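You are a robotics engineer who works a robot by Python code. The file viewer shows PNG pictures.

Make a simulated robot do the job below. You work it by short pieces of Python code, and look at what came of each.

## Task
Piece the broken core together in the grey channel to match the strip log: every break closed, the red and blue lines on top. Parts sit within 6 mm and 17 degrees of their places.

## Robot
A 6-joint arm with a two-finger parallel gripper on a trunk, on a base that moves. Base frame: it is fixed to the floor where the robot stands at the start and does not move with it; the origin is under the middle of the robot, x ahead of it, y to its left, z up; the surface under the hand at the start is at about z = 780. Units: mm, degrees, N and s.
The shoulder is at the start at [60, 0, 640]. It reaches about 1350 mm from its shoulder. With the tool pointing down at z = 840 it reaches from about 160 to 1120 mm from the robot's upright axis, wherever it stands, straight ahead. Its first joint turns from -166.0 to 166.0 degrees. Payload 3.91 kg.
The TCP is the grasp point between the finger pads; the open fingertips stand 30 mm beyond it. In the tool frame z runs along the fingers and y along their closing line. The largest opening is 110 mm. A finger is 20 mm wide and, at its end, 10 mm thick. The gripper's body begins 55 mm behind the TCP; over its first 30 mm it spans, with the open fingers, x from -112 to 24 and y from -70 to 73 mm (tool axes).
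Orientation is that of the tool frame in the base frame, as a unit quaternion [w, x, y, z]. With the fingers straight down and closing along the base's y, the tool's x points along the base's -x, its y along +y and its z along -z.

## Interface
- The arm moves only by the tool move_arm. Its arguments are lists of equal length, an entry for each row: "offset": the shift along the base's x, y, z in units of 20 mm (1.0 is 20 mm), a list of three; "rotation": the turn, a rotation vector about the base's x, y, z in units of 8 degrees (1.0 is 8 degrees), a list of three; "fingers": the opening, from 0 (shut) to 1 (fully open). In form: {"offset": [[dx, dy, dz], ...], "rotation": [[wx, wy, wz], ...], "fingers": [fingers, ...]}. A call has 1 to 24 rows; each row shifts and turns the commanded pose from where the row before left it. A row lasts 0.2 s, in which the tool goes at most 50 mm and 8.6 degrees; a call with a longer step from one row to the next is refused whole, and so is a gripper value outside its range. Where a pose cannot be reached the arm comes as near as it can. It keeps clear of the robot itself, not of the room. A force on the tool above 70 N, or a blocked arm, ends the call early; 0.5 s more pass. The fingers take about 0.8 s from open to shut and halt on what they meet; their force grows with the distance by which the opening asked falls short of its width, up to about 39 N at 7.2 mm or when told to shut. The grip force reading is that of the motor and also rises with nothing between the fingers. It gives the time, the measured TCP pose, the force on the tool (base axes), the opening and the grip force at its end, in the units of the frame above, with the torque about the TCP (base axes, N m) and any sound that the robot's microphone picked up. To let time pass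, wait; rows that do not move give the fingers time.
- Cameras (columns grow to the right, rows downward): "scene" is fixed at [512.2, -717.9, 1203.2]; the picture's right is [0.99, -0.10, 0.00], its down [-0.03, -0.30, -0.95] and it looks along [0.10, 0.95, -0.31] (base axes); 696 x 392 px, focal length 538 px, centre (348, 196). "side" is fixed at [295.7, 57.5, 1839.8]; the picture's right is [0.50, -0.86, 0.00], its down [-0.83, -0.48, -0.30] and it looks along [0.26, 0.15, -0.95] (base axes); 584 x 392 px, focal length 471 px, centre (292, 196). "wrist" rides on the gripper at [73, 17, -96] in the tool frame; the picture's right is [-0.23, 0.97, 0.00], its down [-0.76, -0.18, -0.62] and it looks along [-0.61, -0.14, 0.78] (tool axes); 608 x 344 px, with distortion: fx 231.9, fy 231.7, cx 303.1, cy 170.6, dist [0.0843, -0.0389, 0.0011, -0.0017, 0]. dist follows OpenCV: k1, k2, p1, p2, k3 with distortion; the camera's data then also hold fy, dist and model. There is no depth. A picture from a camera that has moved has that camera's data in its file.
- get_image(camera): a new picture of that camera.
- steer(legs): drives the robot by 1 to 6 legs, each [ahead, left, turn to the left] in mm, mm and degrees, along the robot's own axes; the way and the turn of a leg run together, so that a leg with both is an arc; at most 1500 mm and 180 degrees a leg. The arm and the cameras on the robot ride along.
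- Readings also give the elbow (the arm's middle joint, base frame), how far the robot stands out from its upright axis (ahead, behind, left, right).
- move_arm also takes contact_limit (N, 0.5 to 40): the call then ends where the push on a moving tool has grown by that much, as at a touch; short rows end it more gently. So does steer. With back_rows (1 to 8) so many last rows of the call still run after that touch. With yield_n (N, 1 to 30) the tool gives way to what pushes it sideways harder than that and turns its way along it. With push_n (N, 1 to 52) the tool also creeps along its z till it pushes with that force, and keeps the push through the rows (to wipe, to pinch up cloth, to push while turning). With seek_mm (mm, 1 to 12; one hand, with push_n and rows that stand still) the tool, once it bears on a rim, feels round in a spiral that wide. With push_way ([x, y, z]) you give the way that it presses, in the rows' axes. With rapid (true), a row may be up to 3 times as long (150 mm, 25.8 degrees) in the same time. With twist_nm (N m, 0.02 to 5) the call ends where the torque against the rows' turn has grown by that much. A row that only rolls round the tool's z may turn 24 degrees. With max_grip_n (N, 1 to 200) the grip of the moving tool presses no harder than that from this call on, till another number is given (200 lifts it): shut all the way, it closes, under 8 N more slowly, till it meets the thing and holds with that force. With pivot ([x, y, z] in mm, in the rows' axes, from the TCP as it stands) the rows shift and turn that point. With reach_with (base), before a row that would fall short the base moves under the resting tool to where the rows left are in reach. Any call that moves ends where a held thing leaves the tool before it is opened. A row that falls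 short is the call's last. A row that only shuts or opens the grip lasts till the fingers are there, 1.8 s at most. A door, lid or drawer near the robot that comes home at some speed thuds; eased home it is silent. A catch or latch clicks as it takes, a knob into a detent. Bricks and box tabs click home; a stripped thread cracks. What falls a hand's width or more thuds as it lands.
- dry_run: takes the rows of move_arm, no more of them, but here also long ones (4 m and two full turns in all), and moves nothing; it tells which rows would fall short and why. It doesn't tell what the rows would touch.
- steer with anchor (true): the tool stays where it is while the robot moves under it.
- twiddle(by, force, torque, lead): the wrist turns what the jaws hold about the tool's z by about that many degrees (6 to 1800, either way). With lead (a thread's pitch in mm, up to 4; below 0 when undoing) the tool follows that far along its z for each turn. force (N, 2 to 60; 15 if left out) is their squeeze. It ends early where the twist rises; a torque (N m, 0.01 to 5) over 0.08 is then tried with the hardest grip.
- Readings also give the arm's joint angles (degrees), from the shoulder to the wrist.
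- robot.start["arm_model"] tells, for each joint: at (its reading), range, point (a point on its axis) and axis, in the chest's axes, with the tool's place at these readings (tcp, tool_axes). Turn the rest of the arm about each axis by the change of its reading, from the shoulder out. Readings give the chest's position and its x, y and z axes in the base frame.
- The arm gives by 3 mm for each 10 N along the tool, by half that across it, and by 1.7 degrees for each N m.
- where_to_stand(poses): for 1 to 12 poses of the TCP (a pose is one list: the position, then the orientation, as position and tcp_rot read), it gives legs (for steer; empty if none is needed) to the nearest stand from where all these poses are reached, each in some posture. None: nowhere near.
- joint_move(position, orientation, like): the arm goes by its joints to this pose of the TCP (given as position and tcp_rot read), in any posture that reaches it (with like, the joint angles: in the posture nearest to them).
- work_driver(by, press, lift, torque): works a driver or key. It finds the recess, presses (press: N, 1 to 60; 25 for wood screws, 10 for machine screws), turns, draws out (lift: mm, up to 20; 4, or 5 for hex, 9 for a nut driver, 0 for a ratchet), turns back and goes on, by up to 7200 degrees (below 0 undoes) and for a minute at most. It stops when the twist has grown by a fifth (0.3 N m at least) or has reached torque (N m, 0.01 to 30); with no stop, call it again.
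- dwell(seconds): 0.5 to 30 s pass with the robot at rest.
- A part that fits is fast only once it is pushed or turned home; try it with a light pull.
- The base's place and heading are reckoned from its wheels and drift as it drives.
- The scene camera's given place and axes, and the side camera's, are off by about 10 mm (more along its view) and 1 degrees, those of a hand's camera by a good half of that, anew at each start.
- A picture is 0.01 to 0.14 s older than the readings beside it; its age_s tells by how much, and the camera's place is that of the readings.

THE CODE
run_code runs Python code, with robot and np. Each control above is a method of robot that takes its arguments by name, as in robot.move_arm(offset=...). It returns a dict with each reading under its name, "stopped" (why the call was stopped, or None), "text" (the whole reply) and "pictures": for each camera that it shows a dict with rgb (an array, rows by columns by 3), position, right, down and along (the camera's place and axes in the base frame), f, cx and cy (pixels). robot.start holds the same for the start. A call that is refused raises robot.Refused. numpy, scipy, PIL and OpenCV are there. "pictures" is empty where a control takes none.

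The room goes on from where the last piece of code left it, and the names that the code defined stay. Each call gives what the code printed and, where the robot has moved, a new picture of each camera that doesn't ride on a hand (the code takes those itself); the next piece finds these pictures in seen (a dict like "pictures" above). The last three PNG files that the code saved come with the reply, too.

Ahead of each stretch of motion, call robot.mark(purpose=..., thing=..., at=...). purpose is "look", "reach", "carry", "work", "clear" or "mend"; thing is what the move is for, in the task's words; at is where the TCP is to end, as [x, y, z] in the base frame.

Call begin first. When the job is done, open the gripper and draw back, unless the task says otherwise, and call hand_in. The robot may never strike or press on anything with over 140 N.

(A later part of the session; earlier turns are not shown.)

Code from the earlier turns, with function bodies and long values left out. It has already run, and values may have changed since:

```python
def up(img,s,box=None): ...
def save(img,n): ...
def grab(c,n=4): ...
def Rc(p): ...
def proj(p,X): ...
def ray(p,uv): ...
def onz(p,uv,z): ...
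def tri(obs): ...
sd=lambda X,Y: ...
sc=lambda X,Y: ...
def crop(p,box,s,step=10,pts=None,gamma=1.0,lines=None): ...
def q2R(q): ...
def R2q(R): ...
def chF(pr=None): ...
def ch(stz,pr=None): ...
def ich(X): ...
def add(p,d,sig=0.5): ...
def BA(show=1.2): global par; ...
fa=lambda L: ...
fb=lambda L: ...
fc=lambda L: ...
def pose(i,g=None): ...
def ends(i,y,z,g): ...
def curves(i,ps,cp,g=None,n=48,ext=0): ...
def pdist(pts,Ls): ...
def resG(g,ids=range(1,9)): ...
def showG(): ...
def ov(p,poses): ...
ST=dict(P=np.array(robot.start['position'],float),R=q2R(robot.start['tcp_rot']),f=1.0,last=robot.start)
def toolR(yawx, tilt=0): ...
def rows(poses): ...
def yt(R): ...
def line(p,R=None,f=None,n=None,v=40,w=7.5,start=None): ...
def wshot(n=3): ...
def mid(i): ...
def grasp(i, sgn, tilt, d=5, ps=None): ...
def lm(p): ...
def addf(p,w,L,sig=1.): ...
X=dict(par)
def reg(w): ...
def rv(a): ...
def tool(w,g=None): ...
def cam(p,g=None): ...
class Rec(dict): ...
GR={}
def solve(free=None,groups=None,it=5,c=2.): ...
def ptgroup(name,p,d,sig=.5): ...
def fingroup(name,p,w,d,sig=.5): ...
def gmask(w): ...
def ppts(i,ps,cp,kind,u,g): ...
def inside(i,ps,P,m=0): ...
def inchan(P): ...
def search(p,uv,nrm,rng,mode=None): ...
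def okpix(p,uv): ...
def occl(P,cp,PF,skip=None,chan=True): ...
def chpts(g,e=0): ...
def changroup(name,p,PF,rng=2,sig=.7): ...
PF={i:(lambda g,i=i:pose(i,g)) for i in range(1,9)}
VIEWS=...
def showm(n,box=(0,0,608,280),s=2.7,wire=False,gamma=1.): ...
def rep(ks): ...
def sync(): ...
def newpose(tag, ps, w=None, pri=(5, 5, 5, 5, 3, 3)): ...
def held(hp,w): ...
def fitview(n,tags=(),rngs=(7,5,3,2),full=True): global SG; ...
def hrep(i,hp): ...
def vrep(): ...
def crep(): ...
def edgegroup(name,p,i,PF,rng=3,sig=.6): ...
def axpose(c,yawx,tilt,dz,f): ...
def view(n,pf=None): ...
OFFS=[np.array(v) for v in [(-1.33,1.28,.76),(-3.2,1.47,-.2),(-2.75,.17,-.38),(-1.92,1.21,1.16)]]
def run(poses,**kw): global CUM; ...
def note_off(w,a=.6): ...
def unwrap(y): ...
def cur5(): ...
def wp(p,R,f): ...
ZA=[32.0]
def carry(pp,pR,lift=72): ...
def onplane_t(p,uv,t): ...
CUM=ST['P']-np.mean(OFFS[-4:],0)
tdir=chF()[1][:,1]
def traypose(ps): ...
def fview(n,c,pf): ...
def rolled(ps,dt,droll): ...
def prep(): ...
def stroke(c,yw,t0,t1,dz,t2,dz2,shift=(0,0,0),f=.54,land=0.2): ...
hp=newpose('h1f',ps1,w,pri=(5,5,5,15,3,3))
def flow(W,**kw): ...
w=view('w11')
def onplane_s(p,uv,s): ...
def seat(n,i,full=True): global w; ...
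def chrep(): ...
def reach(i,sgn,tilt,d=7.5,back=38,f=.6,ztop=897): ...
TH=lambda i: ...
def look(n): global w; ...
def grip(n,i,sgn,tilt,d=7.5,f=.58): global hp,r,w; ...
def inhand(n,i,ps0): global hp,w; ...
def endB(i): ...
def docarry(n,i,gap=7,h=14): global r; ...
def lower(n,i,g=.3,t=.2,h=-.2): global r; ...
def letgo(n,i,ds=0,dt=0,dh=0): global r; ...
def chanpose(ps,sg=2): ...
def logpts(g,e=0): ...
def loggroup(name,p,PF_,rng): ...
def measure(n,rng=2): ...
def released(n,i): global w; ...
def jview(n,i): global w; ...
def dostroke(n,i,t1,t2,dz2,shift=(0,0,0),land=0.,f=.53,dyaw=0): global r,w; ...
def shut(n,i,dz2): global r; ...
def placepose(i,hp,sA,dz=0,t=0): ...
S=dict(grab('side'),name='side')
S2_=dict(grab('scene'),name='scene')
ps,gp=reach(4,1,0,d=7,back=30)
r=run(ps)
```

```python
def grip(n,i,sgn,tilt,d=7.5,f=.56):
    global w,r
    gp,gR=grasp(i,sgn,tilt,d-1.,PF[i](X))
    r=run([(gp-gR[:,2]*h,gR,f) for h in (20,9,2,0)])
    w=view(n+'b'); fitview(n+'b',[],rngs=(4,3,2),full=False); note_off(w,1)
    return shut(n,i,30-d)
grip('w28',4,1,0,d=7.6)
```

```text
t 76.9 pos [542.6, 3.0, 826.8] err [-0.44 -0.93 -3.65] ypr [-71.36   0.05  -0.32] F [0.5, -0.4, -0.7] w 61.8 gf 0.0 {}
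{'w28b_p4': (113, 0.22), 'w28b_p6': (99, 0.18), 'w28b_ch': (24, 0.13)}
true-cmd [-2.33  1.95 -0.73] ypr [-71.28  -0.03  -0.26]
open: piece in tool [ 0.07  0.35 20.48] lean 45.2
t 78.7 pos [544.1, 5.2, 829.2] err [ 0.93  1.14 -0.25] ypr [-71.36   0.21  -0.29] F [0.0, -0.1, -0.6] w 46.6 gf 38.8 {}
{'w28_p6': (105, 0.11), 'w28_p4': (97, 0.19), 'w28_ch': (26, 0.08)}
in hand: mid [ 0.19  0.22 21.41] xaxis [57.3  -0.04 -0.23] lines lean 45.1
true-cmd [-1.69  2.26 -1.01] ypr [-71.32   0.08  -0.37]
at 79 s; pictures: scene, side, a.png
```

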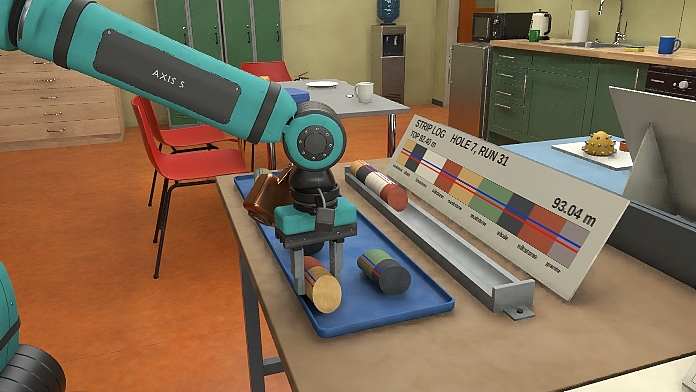

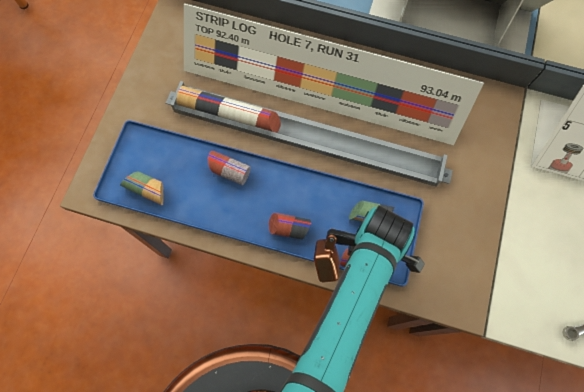

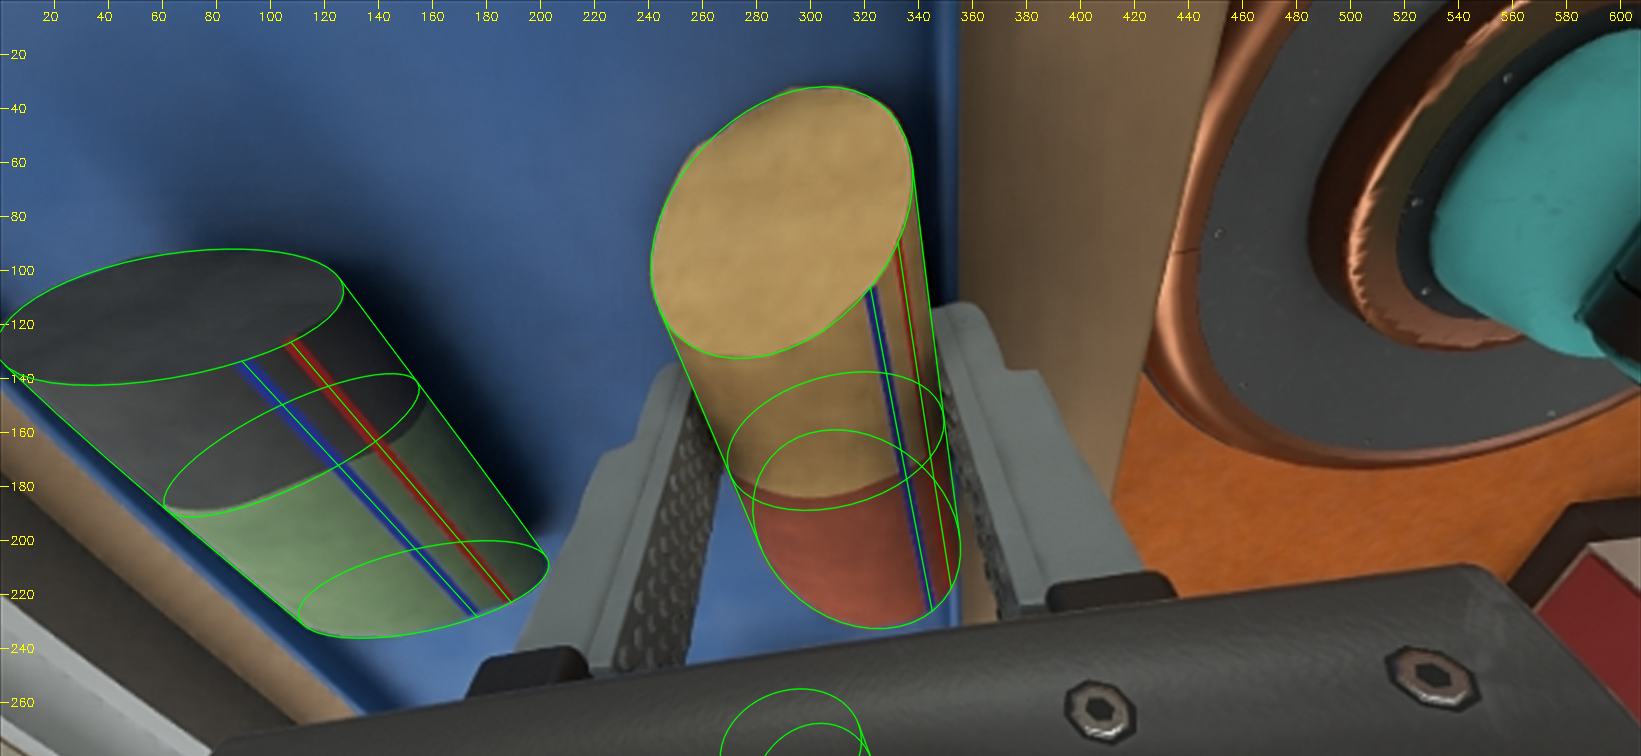

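```python
dostroke('w29',4,-15,15,22.2,shift=tdir*21,land=-.8)
```

```text
t 80.7 pos [568.4, 10.7, 828.9] err [-1.12 -0.17  1.26] ypr [-71.31   0.16 -14.96] F [0.4, -1.0, -2.7] w 46.6 gf 38.7 {'mean force': [0.19, -0.17, -3.36]}
{'w29a_p6': (81, 0.17), 'w29a_p4': (98, 0.23), 'w29a_ch': (6, 0.13)}
true-cmd [-3.7   1.99  0.61] ypr [-71.36   0.03 -14.92]
above tray 1.6, Fz -3.4
t 82.8 pos [556.4, 5.7, 826.7] err [-0.29 -1.05 -1.11] ypr [-70.95   0.11  14.59] F [-0.3, 0.5, -0.6] w 58.9 gf 0.0 {}
{'w29b_p6': (91, 0.23), 'w29b_p4': (110, 0.15), 'w29b_ch': (73, 0.07), 'w29b_log': (6, 0.18)}
true-cmd [-3.55  0.38  0.07] ypr [-71.06  -0.    14.55]
open: piece in tool [-1.7  -1.2  21.22] lean 15.4
t 83.9 pos [557.3, 5.4, 827.1] err [-0.2   0.03 -1.37] ypr [-71.04  -0.01  14.83] F [0.5, -0.4, 0.3] w 46.7 gf 39.6 {}
{'w29_p6': (99, 0.2), 'w29_p4': (95, 0.12), 'w29_ch': (76, 0.07), 'w29_log': (6, 0.09)}
in hand: mid [-1.66  0.16 21.41] xaxis [57.3   0.07 -0.05] lines lean 15.4
true-cmd [-3.69  0.24 -0.77] ypr [-71.06  -0.02  14.79]
at 84 s; pictures: scene, side, a.png
```

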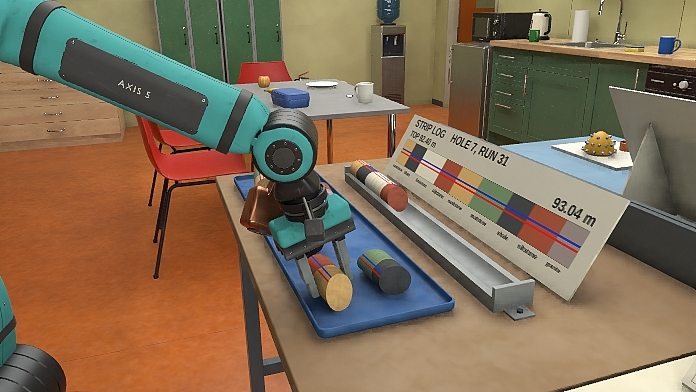

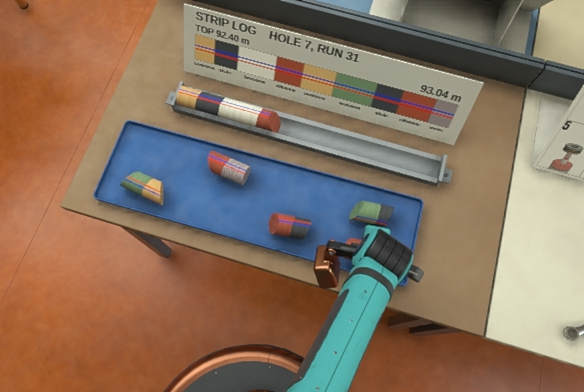

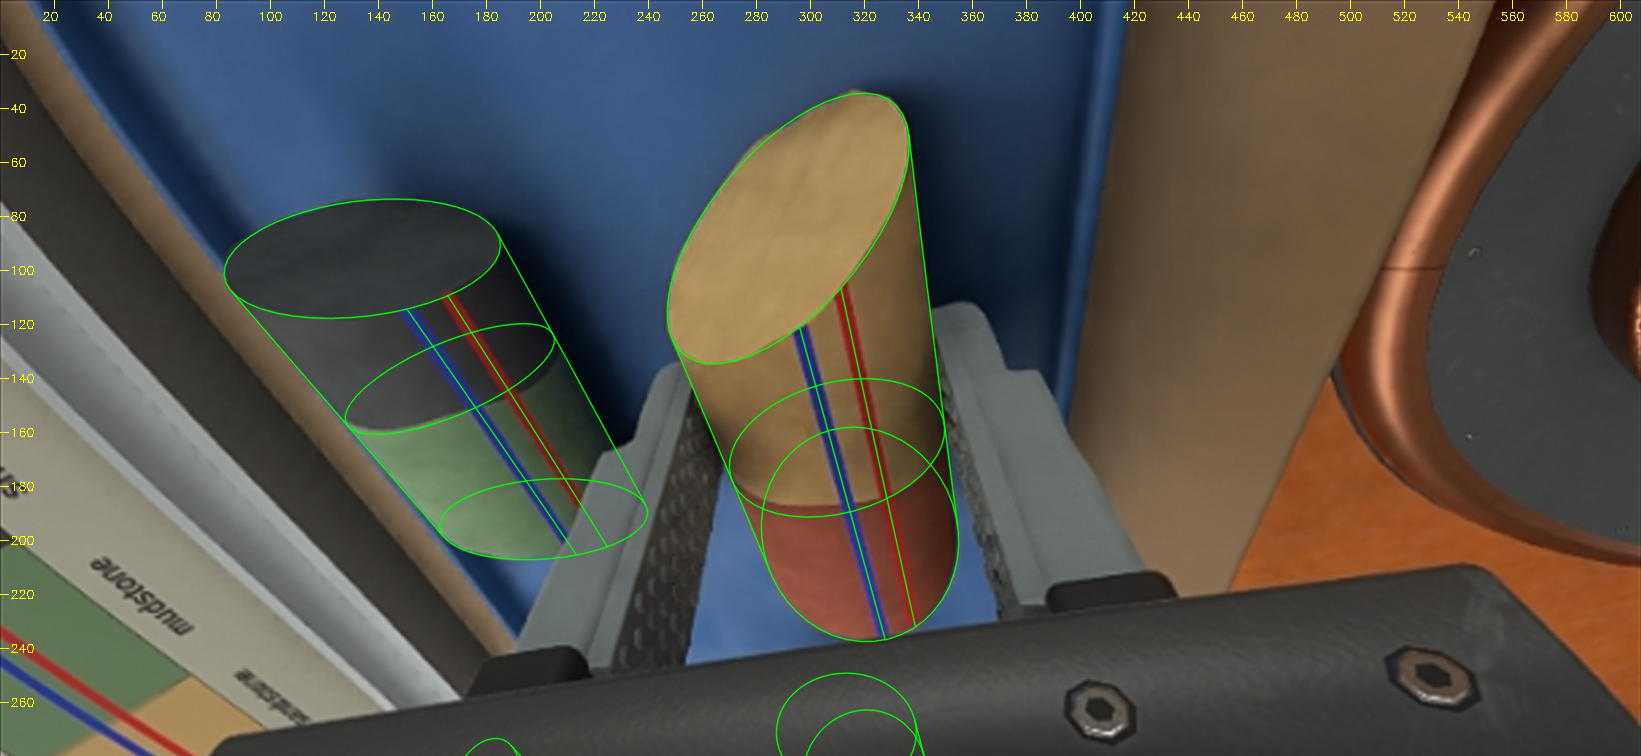

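```python
dostroke('w30',4,0,15,22.6,land=-1.3)
```

```text
t 85.2 pos [563.5, 8.8, 828.4] err [0.9  1.79 1.34] ypr [-71.04   0.     0.  ] F [-0.4, 0.1, -2.7] w 46.7 gf 39.5 {'mean force': [-0.27, -0.15, -2.63]}
{'w30a_p6': (98, 0.14), 'w30a_p4': (95, 0.12), 'w30a_ch': (29, 0.09)}
true-cmd [-2.77  1.43  0.39] ypr [-71.1   -0.02   0.05]
above tray -0.2, Fz -2.6
t 86.8 pos [557.8, 7.2, 828.0] err [ 0.48 -0.63 -0.28] ypr [-70.97   0.01  14.66] F [0.0, 0.8, -0.4] w 59.0 gf 0.1 {}
{'w30b_p6': (92, 0.17), 'w30b_p4': (115, 0.14), 'w30b_ch': (73, 0.05), 'w30b_log': (6, 0.12)}
true-cmd [-2.37  1.03  0.39] ypr [-70.99   0.06  14.73]
open: piece in tool [-0.45 -0.38 22.12] lean 0.2
t 87.7 pos [557.6, 7.2, 828.0] err [-0.11 -0.22 -0.27] ypr [-70.97   0.01  14.66] F [1.6, -0.4, -0.9] w 46.7 gf 39.1 {'mean force': [0.66, -0.26, 0.44]}
{'w30_p6': (98, 0.19), 'w30_p4': (99, 0.12), 'w30_ch': (77, 0.06), 'w30_log': (6, 0.17)}
in hand: mid [-0.37  0.15 21.78] xaxis [57.3   0.07 -0.08] lines lean 0.4
true-cmd [-2.77  1.03  0.04] ypr [-71.     0.06  14.71]
at 88 s; pictures: scene, side, a.png
```

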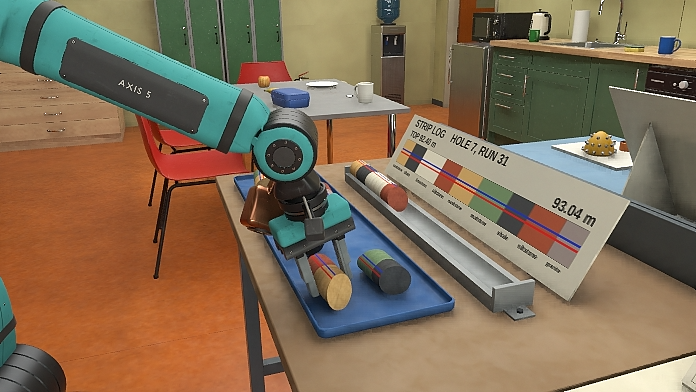

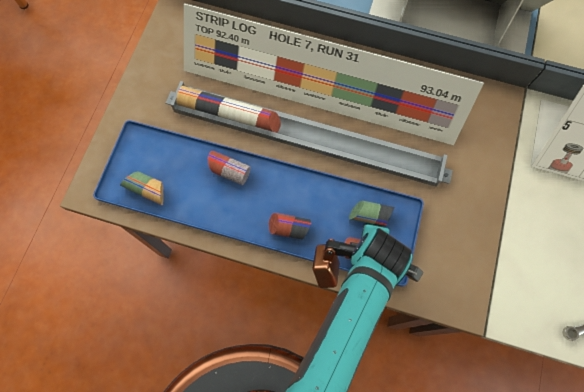

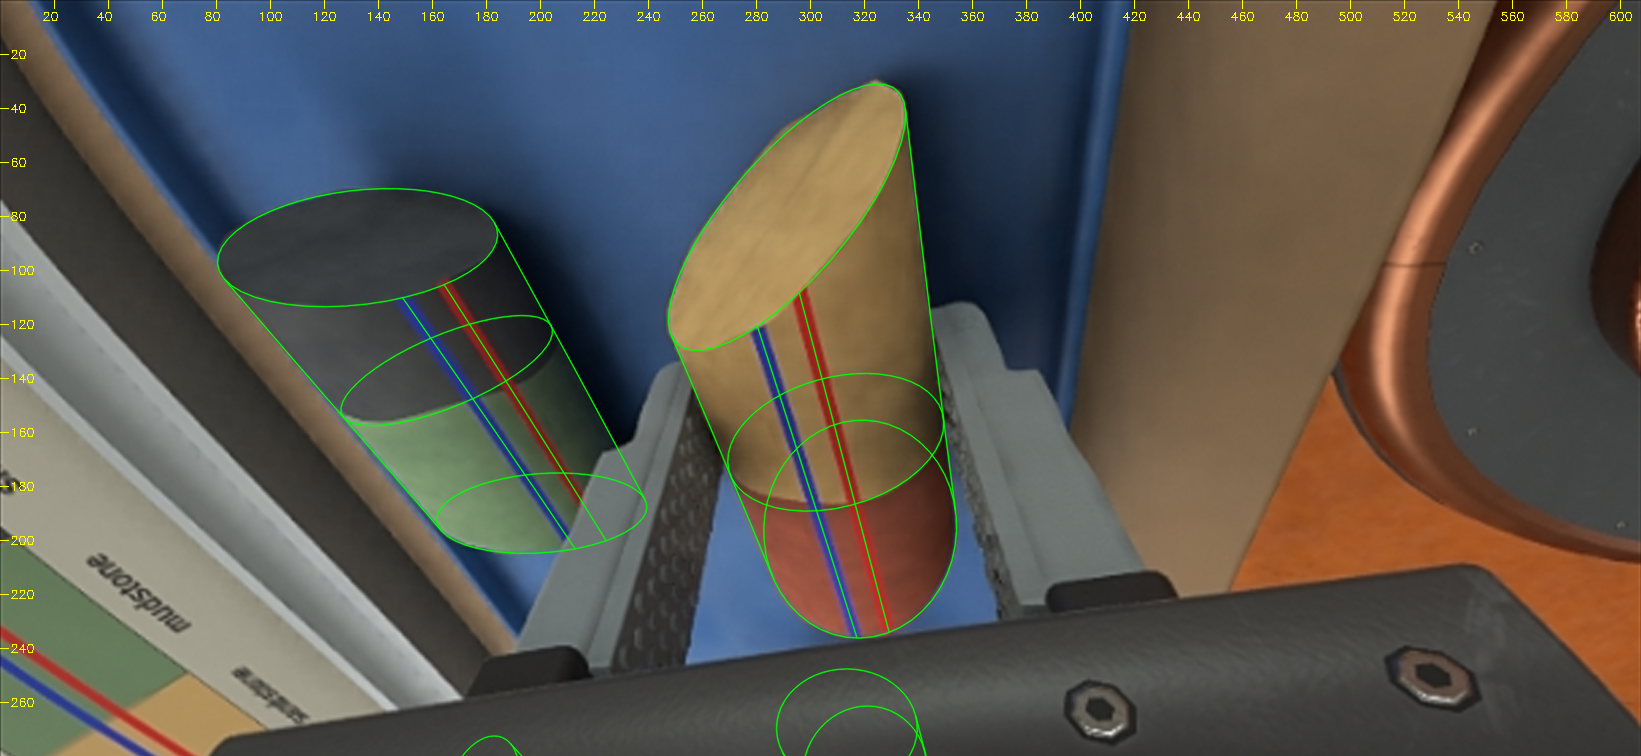

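```python
ZA[0]=X['za']
docarry('w31',4,gap=6,h=9)
```

```text
12
t 91.4 pos [741.7, 300.9, 842.5] err [-0.72  0.95  0.95] ypr [-76.77   0.04  -0.32] F [0.2, -0.1, -3.9] w 46.7 gf 38.5 {}
{'w31_p8': (61, 0.17), 'w31_p3': (7, 0.36), 'w31_p4': (94, 0.12), 'w31_ch': (18, 0.12), 'w31_log': (7, 0.05)}
true-cmd [-3.31  2.13  0.1 ] ypr [-76.73  -0.06  -0.23]
A [249.93  -0.25  40.35] B [324.08   0.03  40.5 ] roll 0.1 [0.02, -0.01, -0.02]
in hand: mid [-0.39  0.15 21.78] xaxis [57.3   0.05 -0.06] lines lean 0.4
prev B 245.0743769386496
at 91 s; pictures: scene, side, a.png
```

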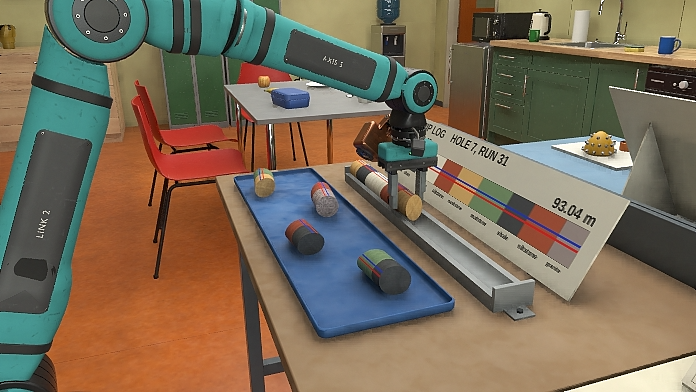

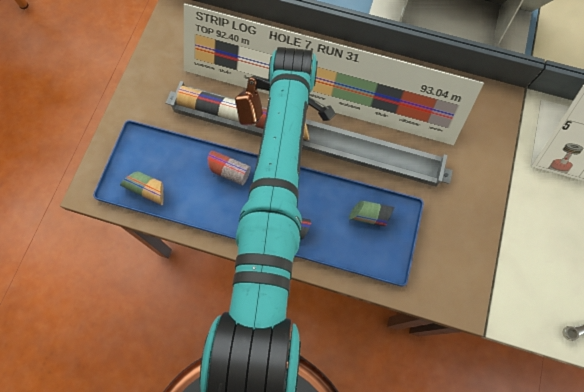

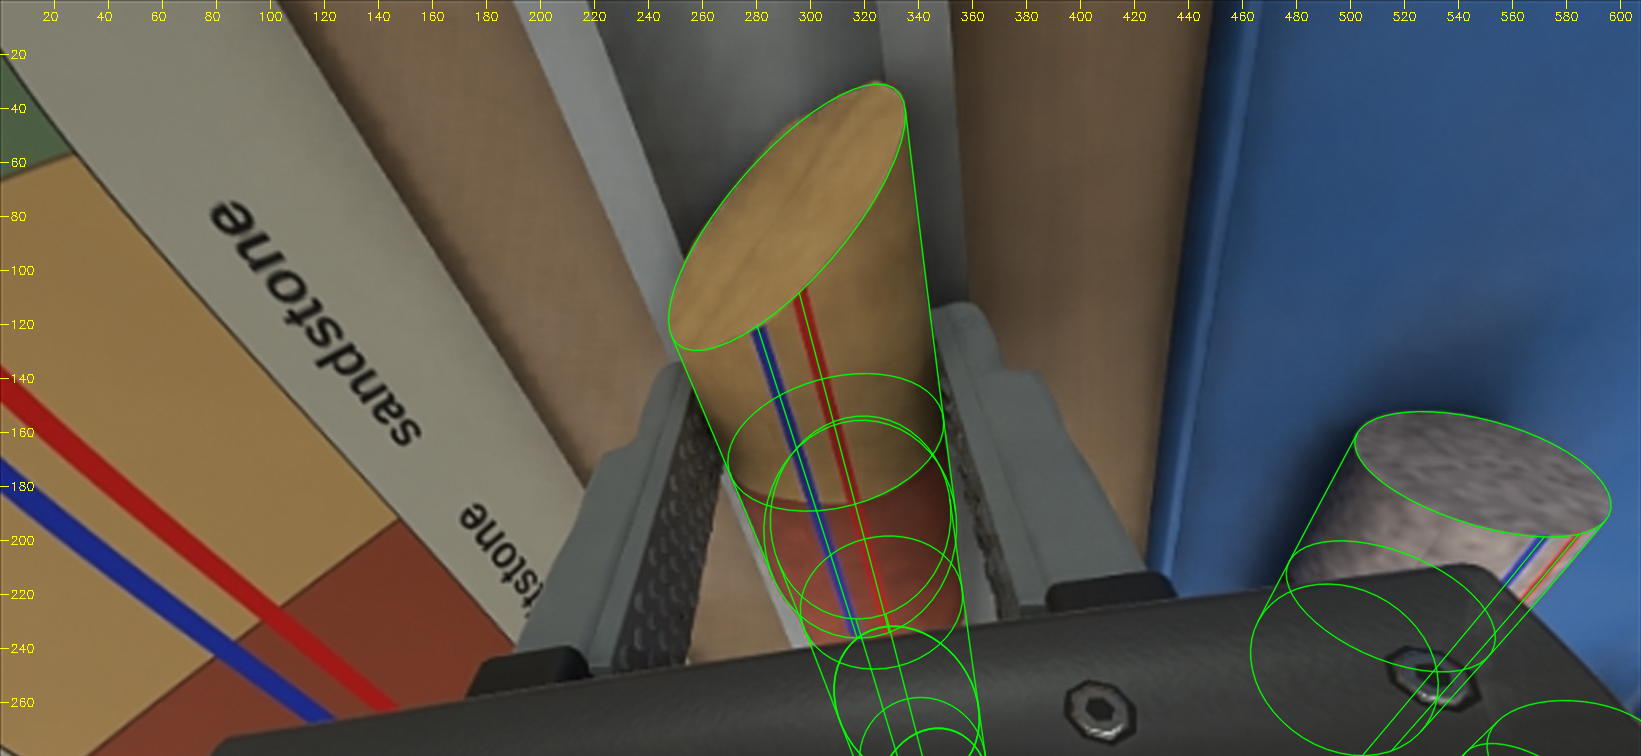

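```python
def lower(n,i,g=.8,t=0.,h=-.3):
    global r
    s0=endB(i-1); ST['R']=tool(w)[1]
    ps=[placepose(i,hp,s0+s,hh,t)+(0,) for s,hh in [(g+2.6,4.5),(g+1.4,1.5),(g+.5,h+.4),(g,h),(g,h),(g,h)]]
    r=run(ps); jview(n,i)
lower('w32',4)
```

```text
t 92.6 pos [742.3, 303.4, 832.6] err [ 1.08 -1.61  0.32] ypr [-76.93  -0.07  -0.09] F [-1.3, -2.2, 0.6] w 46.7 gf 39.1 {'mean force': [-0.59, -2.11, 0.25]}
{'w32_p8': (52, 0.16), 'w32_p3': (16, 0.25), 'w32_p4': (98, 0.16), 'w32_ch': (19, 0.09), 'w32_log': (6, 0.1)}
true-cmd [-3.1   1.08  0.83] ypr [-76.86  -0.08  -0.16]
A [246.94  -0.12  31.75] B [321.06  -0.01  31.9 ] prev B 245.81 gap 1.14 F stz [ 1.92 -1.05  0.25] [-0.04, -0.04, -0.05]
at 93 s; pictures: scene, side, a.png
```

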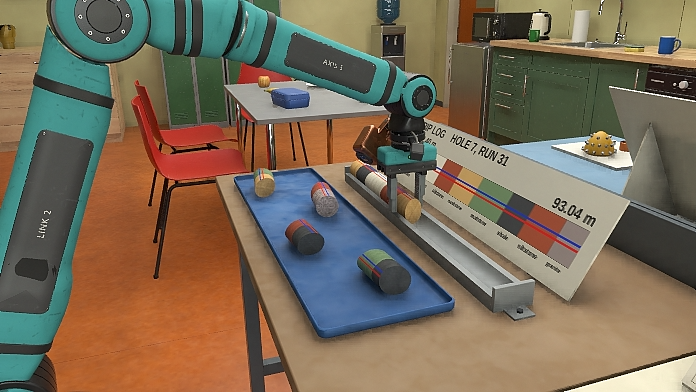

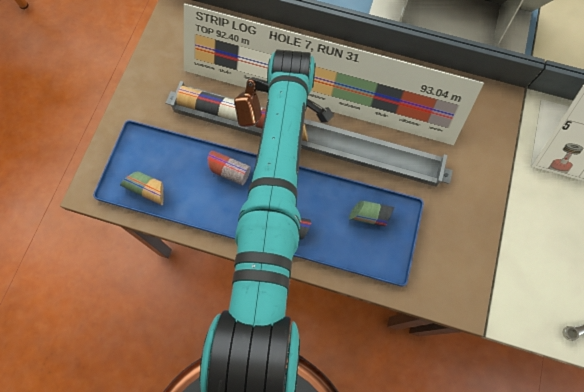

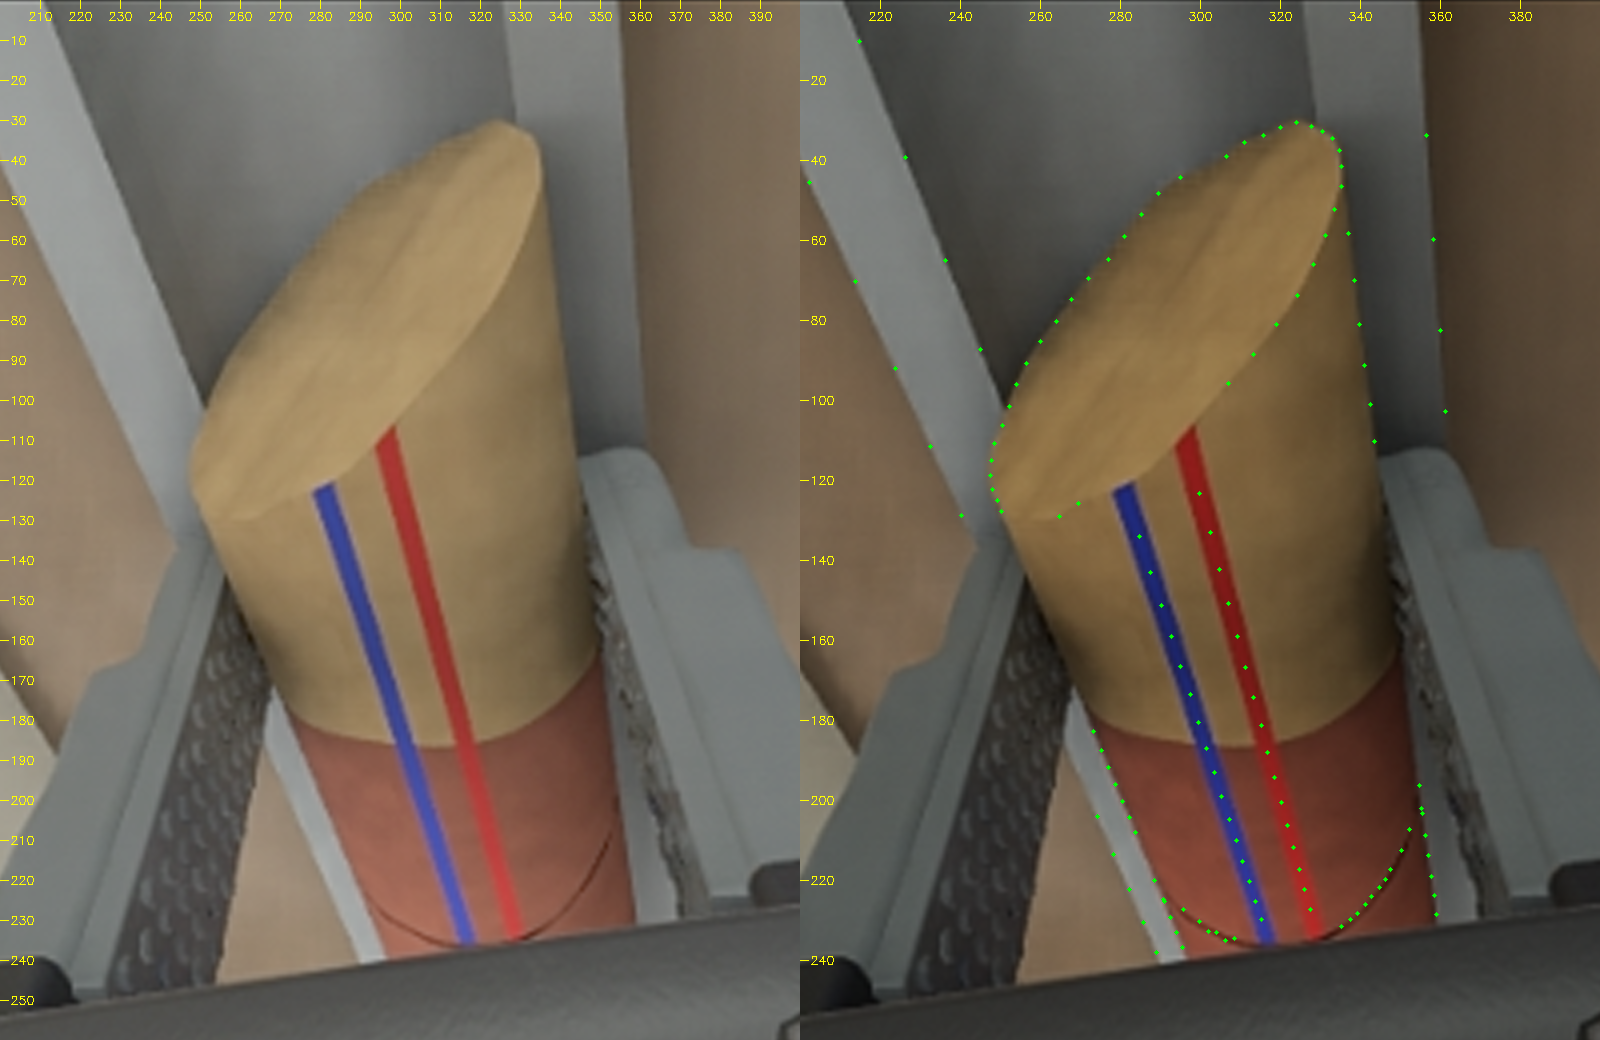

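```python
PF[3]=VIEWS['w31'][1][3]; VIEWS['w32'][1][3]=PF[3]; measure('w32',2)
def jview(n,i):
    global w
    w=view(n); VIEWS[n][1][i]=held(hp,w); fitview(n,[],rngs=(4,3,2)); note_off(w,1); o,R=held(hp,w)(X)
    A=ich(o-R[:,0]*X[f'a{i}']); print('A',A,'B',ich(o+R[:,0]*X[f'b{i}']),'prev B %.2f gap %.2f'%(endB(i-1),A[0]-endB(i-1)),'F stz',np.array(ST['last'].get('mean force',[0,0,0]))@chF()[1],ST['last']['wrist_torque'])
    save(np.hstack([crop(w,(200,0,400,260),4,gamma=.7),showm(n,(200,0,400,260),4)]),'a.png')
letgo('w33',4,-1.3,-.2,0)
```

```text
t 93.1 pos [742.3, 303.8, 832.6] err [ 1.35 -1.38 -0.41] ypr [-76.93  -0.07  -0.09] F [0.4, -3.1, 0.1] w 46.7 gf 38.7 {}
t 94.1 pos [741.2, 304.8, 833.9] err [ 0.25 -0.38  0.89] ypr [-76.68   0.04  -0.32] F [0.2, -0.5, 0.2] w 61.5 gf 0.0 {'mean force': [-0.62, 0.36, -1.13]}
{'w33_p8': (51, 0.23), 'w33_p3': (15, 0.27), 'w33_p4': (109, 0.23), 'w33_ch': (26, 0.11), 'w33_log': (6, 0.12)}
true-cmd [-3.13  0.62  0.92] ypr [-76.71  -0.07  -0.33]
1 A [ 4.15  0.   31.4 ] B [85.73 -0.   31.4 ] roll -0.9 gap 4.15
2 A [85.26 -0.   31.4 ] B [155.05  -0.    31.4 ] roll -0.9 gap -0.47
3 A [154.73   0.    31.4 ] B [245.17  -0.    31.4 ] roll -1.0 gap -0.32
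4 A [245.88  -0.    31.4 ] B [320.12   0.    31.4 ] roll 0.0 gap 0.70
at 94 s; pictures: scene, side, a.png
```

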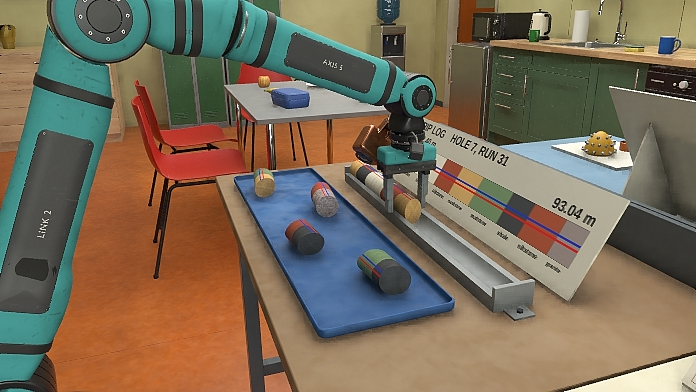

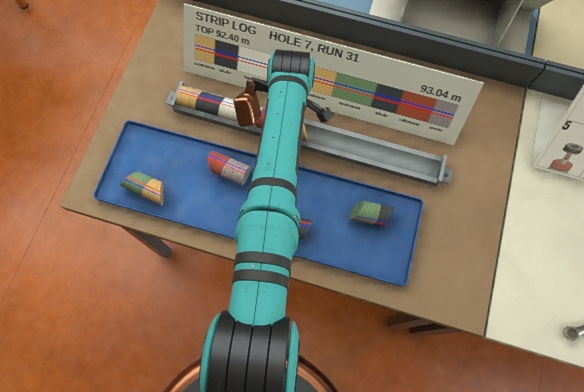

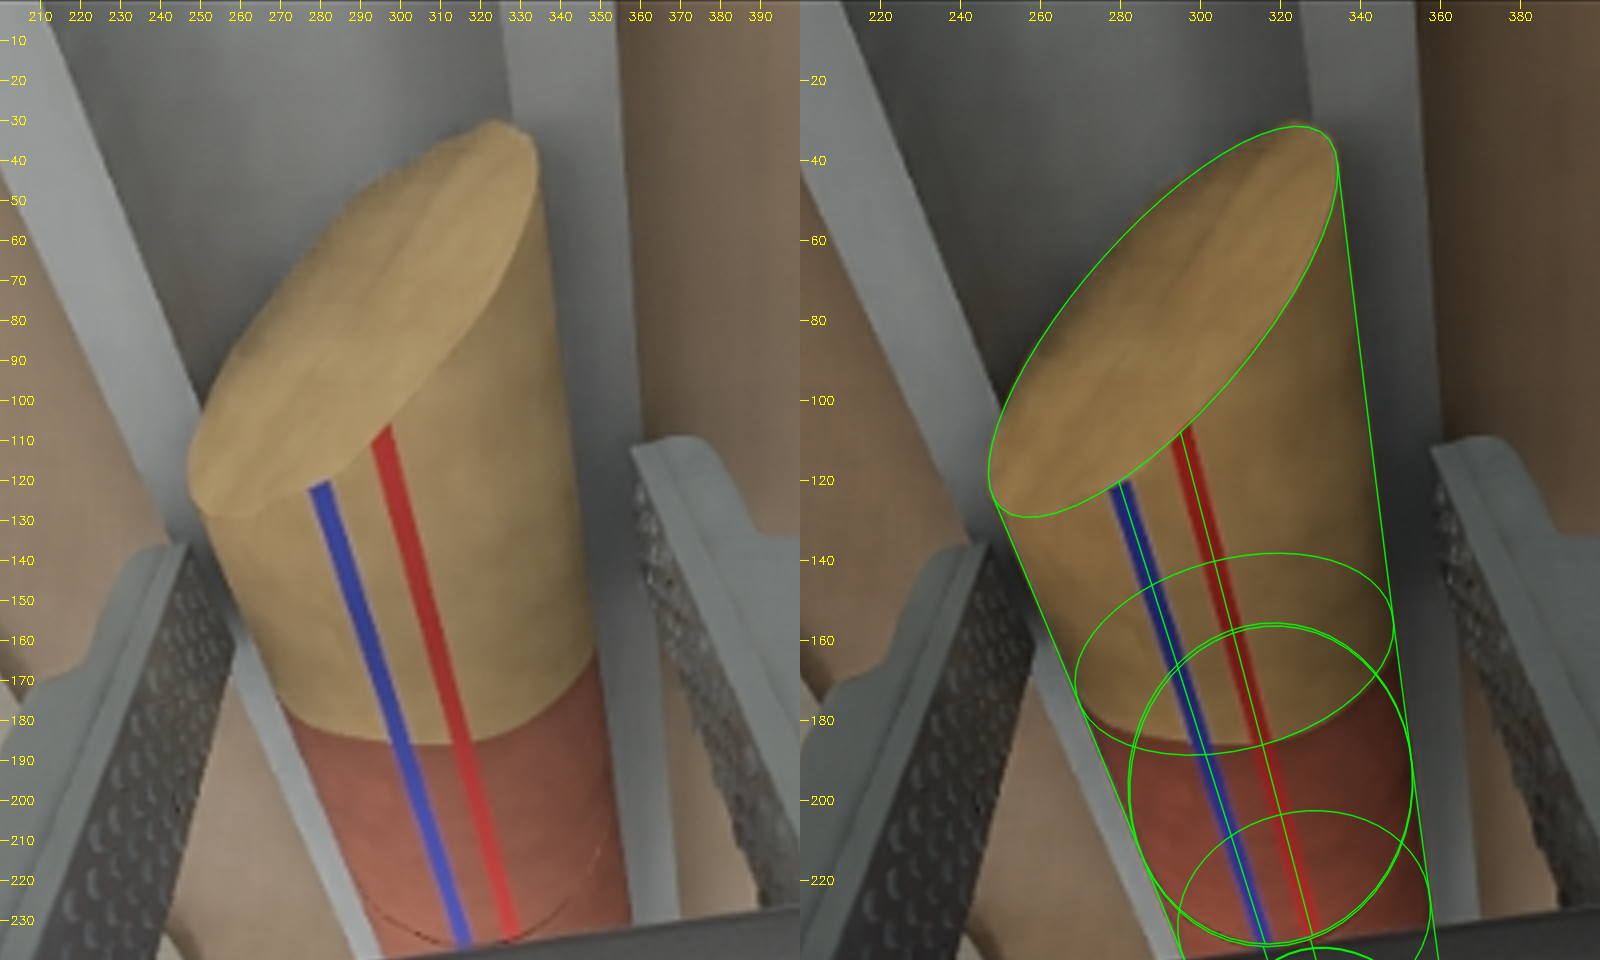

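```python
ps,gp=reach(5,-1,-15,d=7,back=30)
robot.mark(purpose='reach',thing=TH(5),at=gp.tolist())
r=run(ps); look('w34'); save(showm('w34',wire=True),'b.png')
if not r['stopped'] and np.median(np.abs(GR['w34_p5'](X)))<.5 and len(GR['w34_p5'](X))>60:
    ST['P'][2]=CUM[2]+min(OFFS[-1][2],.8)
    grip('w35',5,-1,-15,d=7.8)
```

```text
t 97.0 pos [430.8, 518.2, 857.2] err [ 0.46  3.5  -0.99] ypr [-84.71  -0.13  15.2 ] F [0.1, -0.2, -0.6] w 65.8 gf 0.0 {}
{'w34_p5': (93, 0.18), 'w34_p1': (40, 0.48), 'w34_ch': (34, 0.12)}
true-cmd [-2.61  3.67  0.48] ypr [-84.77  -0.15  15.07]
t 98.2 pos [436.9, 514.6, 828.4] err [-1.09 -0.9  -1.03] ypr [-84.73   0.28  15.15] F [-0.5, 1.5, -1.2] w 61.7 gf 0.1 {}
{'w35b_p5': (85, 0.17), 'w35b_p1': (29, 0.32), 'w35b_ch': (28, 0.08)}
true-cmd [-4.27  3.41 -0.4 ] ypr [-84.74   0.21  15.03]
open: piece in tool [ 0.33 -1.73 22.76] lean -0.0
t 99.2 pos [436.6, 514.2, 828.7] err [ 0.19 -1.39  0.15] ypr [-84.73   0.28  15.15] F [1.0, 0.1, 1.6] w 46.6 gf 39.7 {'mean force': [0.45, 0.08, 0.91]}
{'w35_p1': (29, 0.3), 'w35_p5': (74, 0.12), 'w35_ch': (28, 0.1)}
in hand: mid [-0.03  0.14 22.36] xaxis [-57.3   -0.17   0.17] lines lean 0.0
true-cmd [-4.33  2.58 -0.5 ] ypr [-84.68   0.32  15.07]
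at 99 s; pictures: scene, side, b.png, a.png
```

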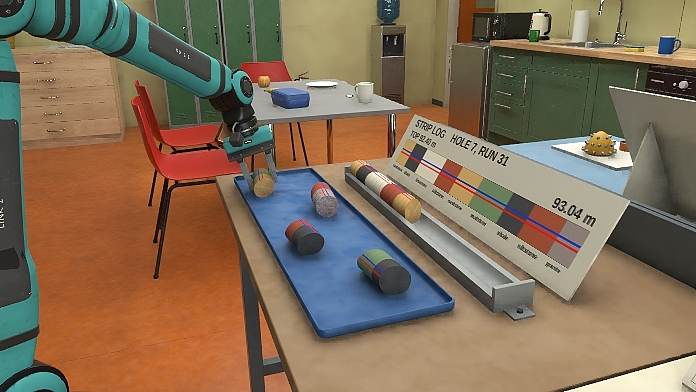

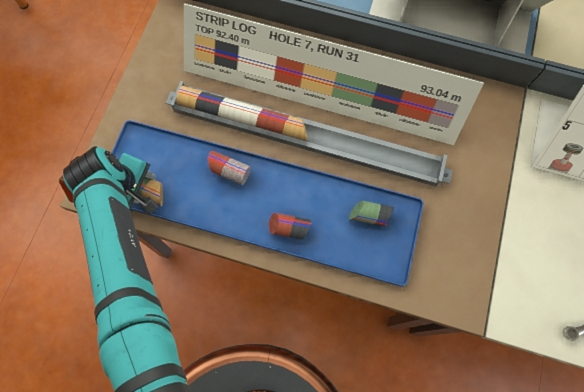

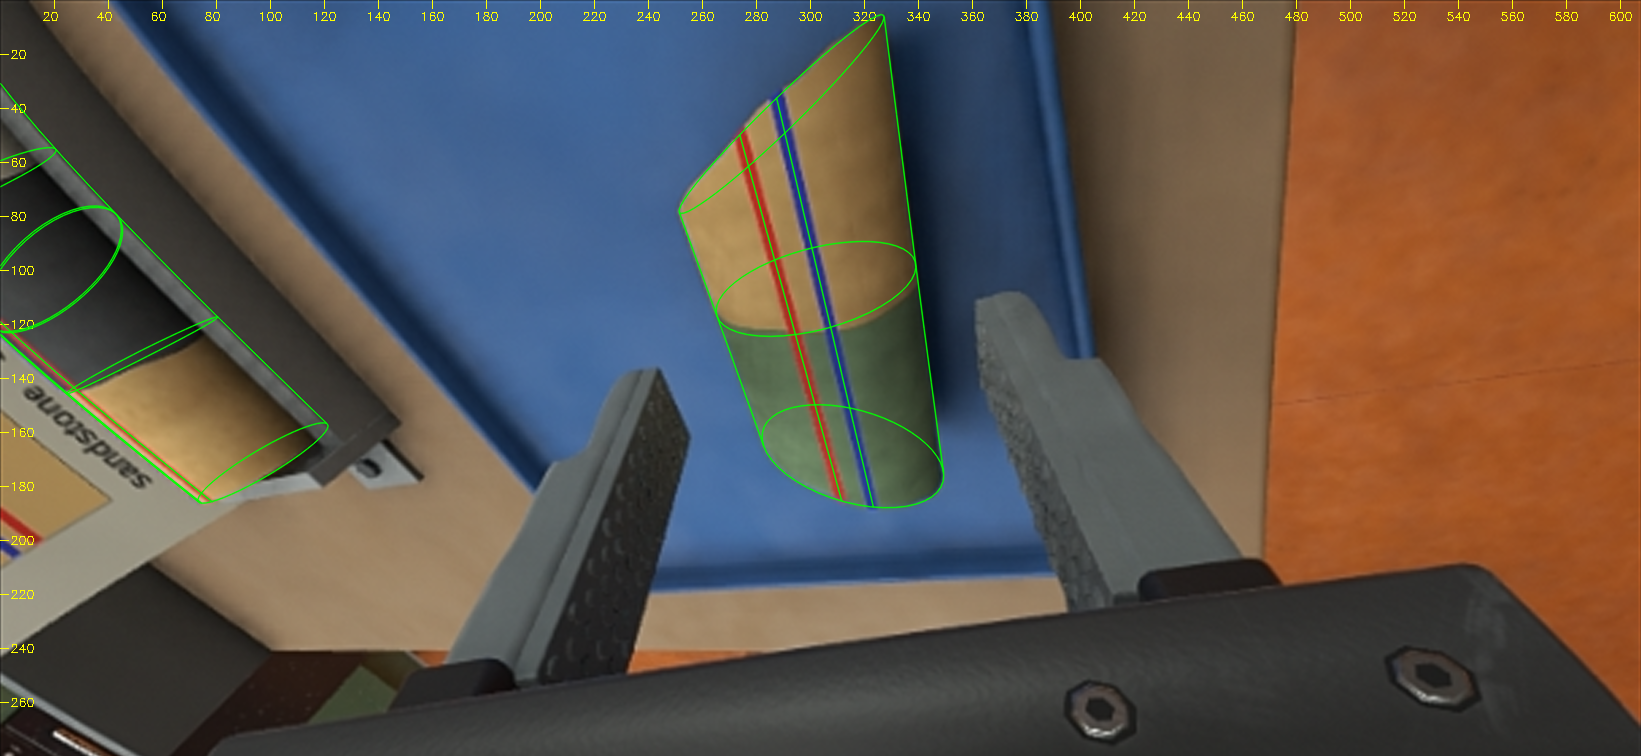

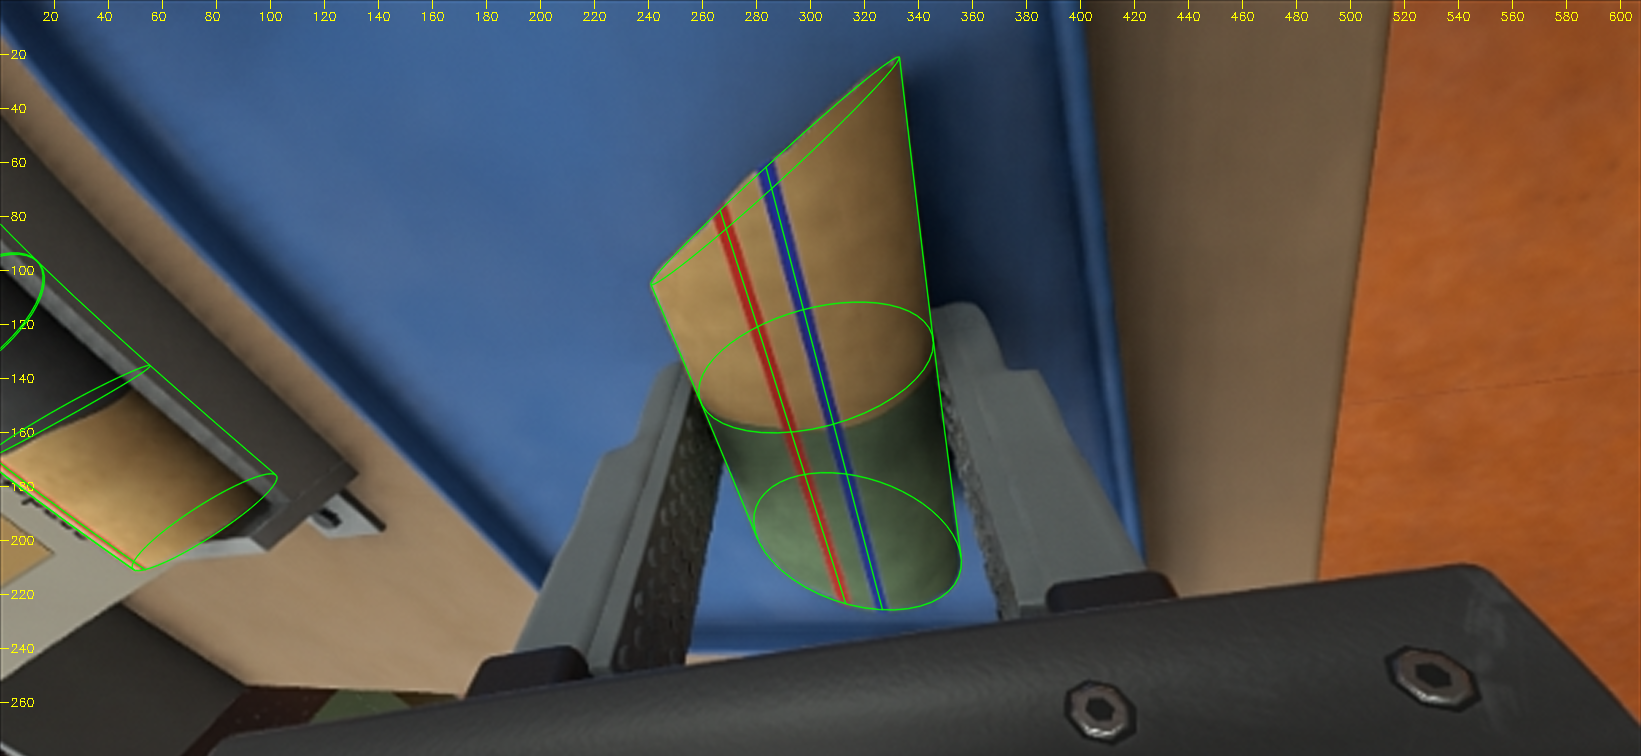

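```python
docarry('w36',5,gap=7,h=10)
```

```text
23
t 104.3 pos [759.6, 220.3, 842.9] err [-0.64 -0.94 -0.22] ypr [103.24   0.32   0.04] F [-0.1, -0.2, -3.8] w 46.6 gf 38.7 {}
{'w36_p7': (18, 0.13), 'w36_p4': (28, 0.41), 'w36_p5': (73, 0.11), 'w36_ch': (16, 0.14), 'w36_log': (3, 0.22)}
true-cmd [-4.83  1.04 -0.09] ypr [103.24   0.39  -0.05]
A [328.46  -1.31  41.17] B [412.72  -1.18  41.7 ] roll 0.1 [0.06, 0.01, -0.01]
in hand: mid [-0.12  0.13 22.45] xaxis [-57.3   -0.14   0.03] lines lean -0.0
prev B 320.168091003913
at 104 s; pictures: scene, side, a.png
```

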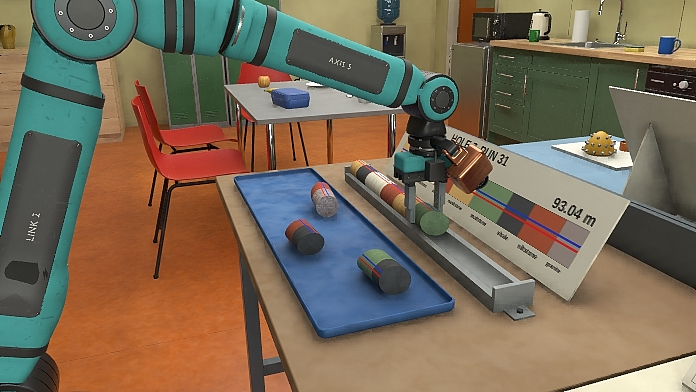

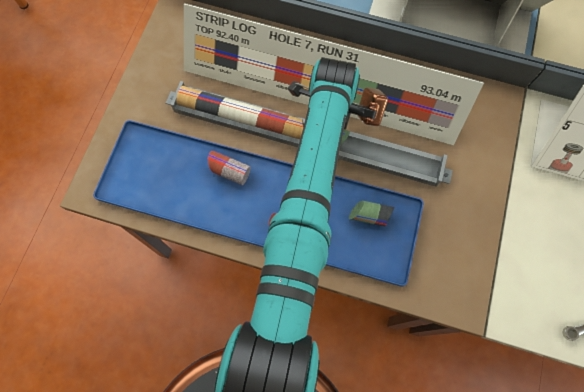

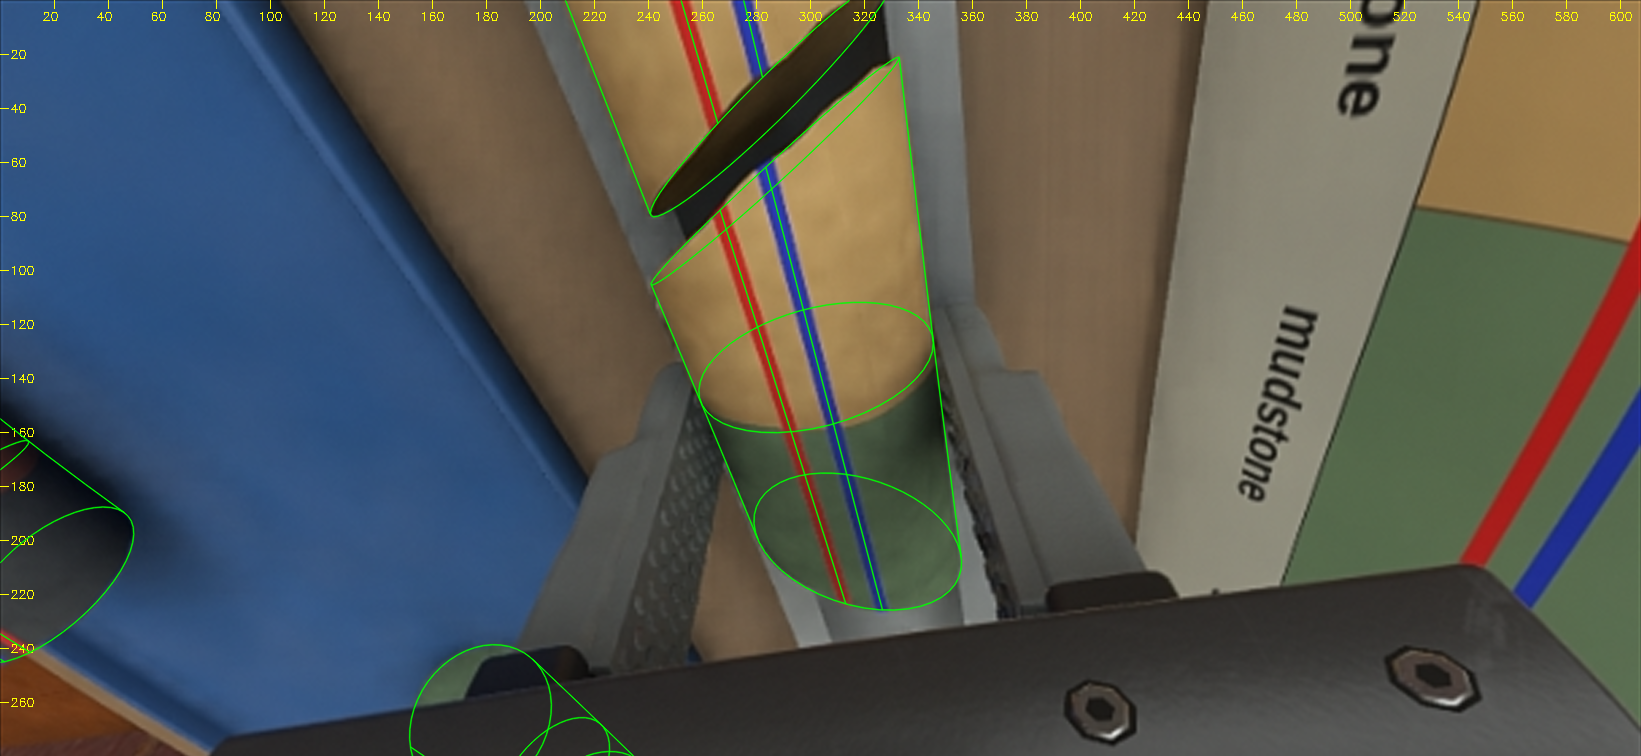

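```python
lower('w37',5,g=.7,t=-.4,h=-.3)
```

```text
t 105.5 pos [758.0, 226.3, 833.7] err [-0.49 -1.01  0.83] ypr [103.24   0.21   0.27] F [1.2, -1.5, 0.2] w 46.6 gf 39.3 {'mean force': [1.26, -1.34, 0.65]}
{'w37_p7': (17, 0.24), 'w37_p4': (25, 0.42), 'w37_p5': (71, 0.13), 'w37_ch': (19, 0.13), 'w37_log': (3, 0.2)}
true-cmd [-4.48  0.3   0.69] ypr [103.31   0.21   0.25]
A [321.76  -0.39  31.71] B [406.01  -0.16  32.06] prev B 320.18 gap 1.57 F stz [1.59 0.93 0.65] [-0.23, -0.06, 0.06]
at 106 s; pictures: scene, side, a.png
```

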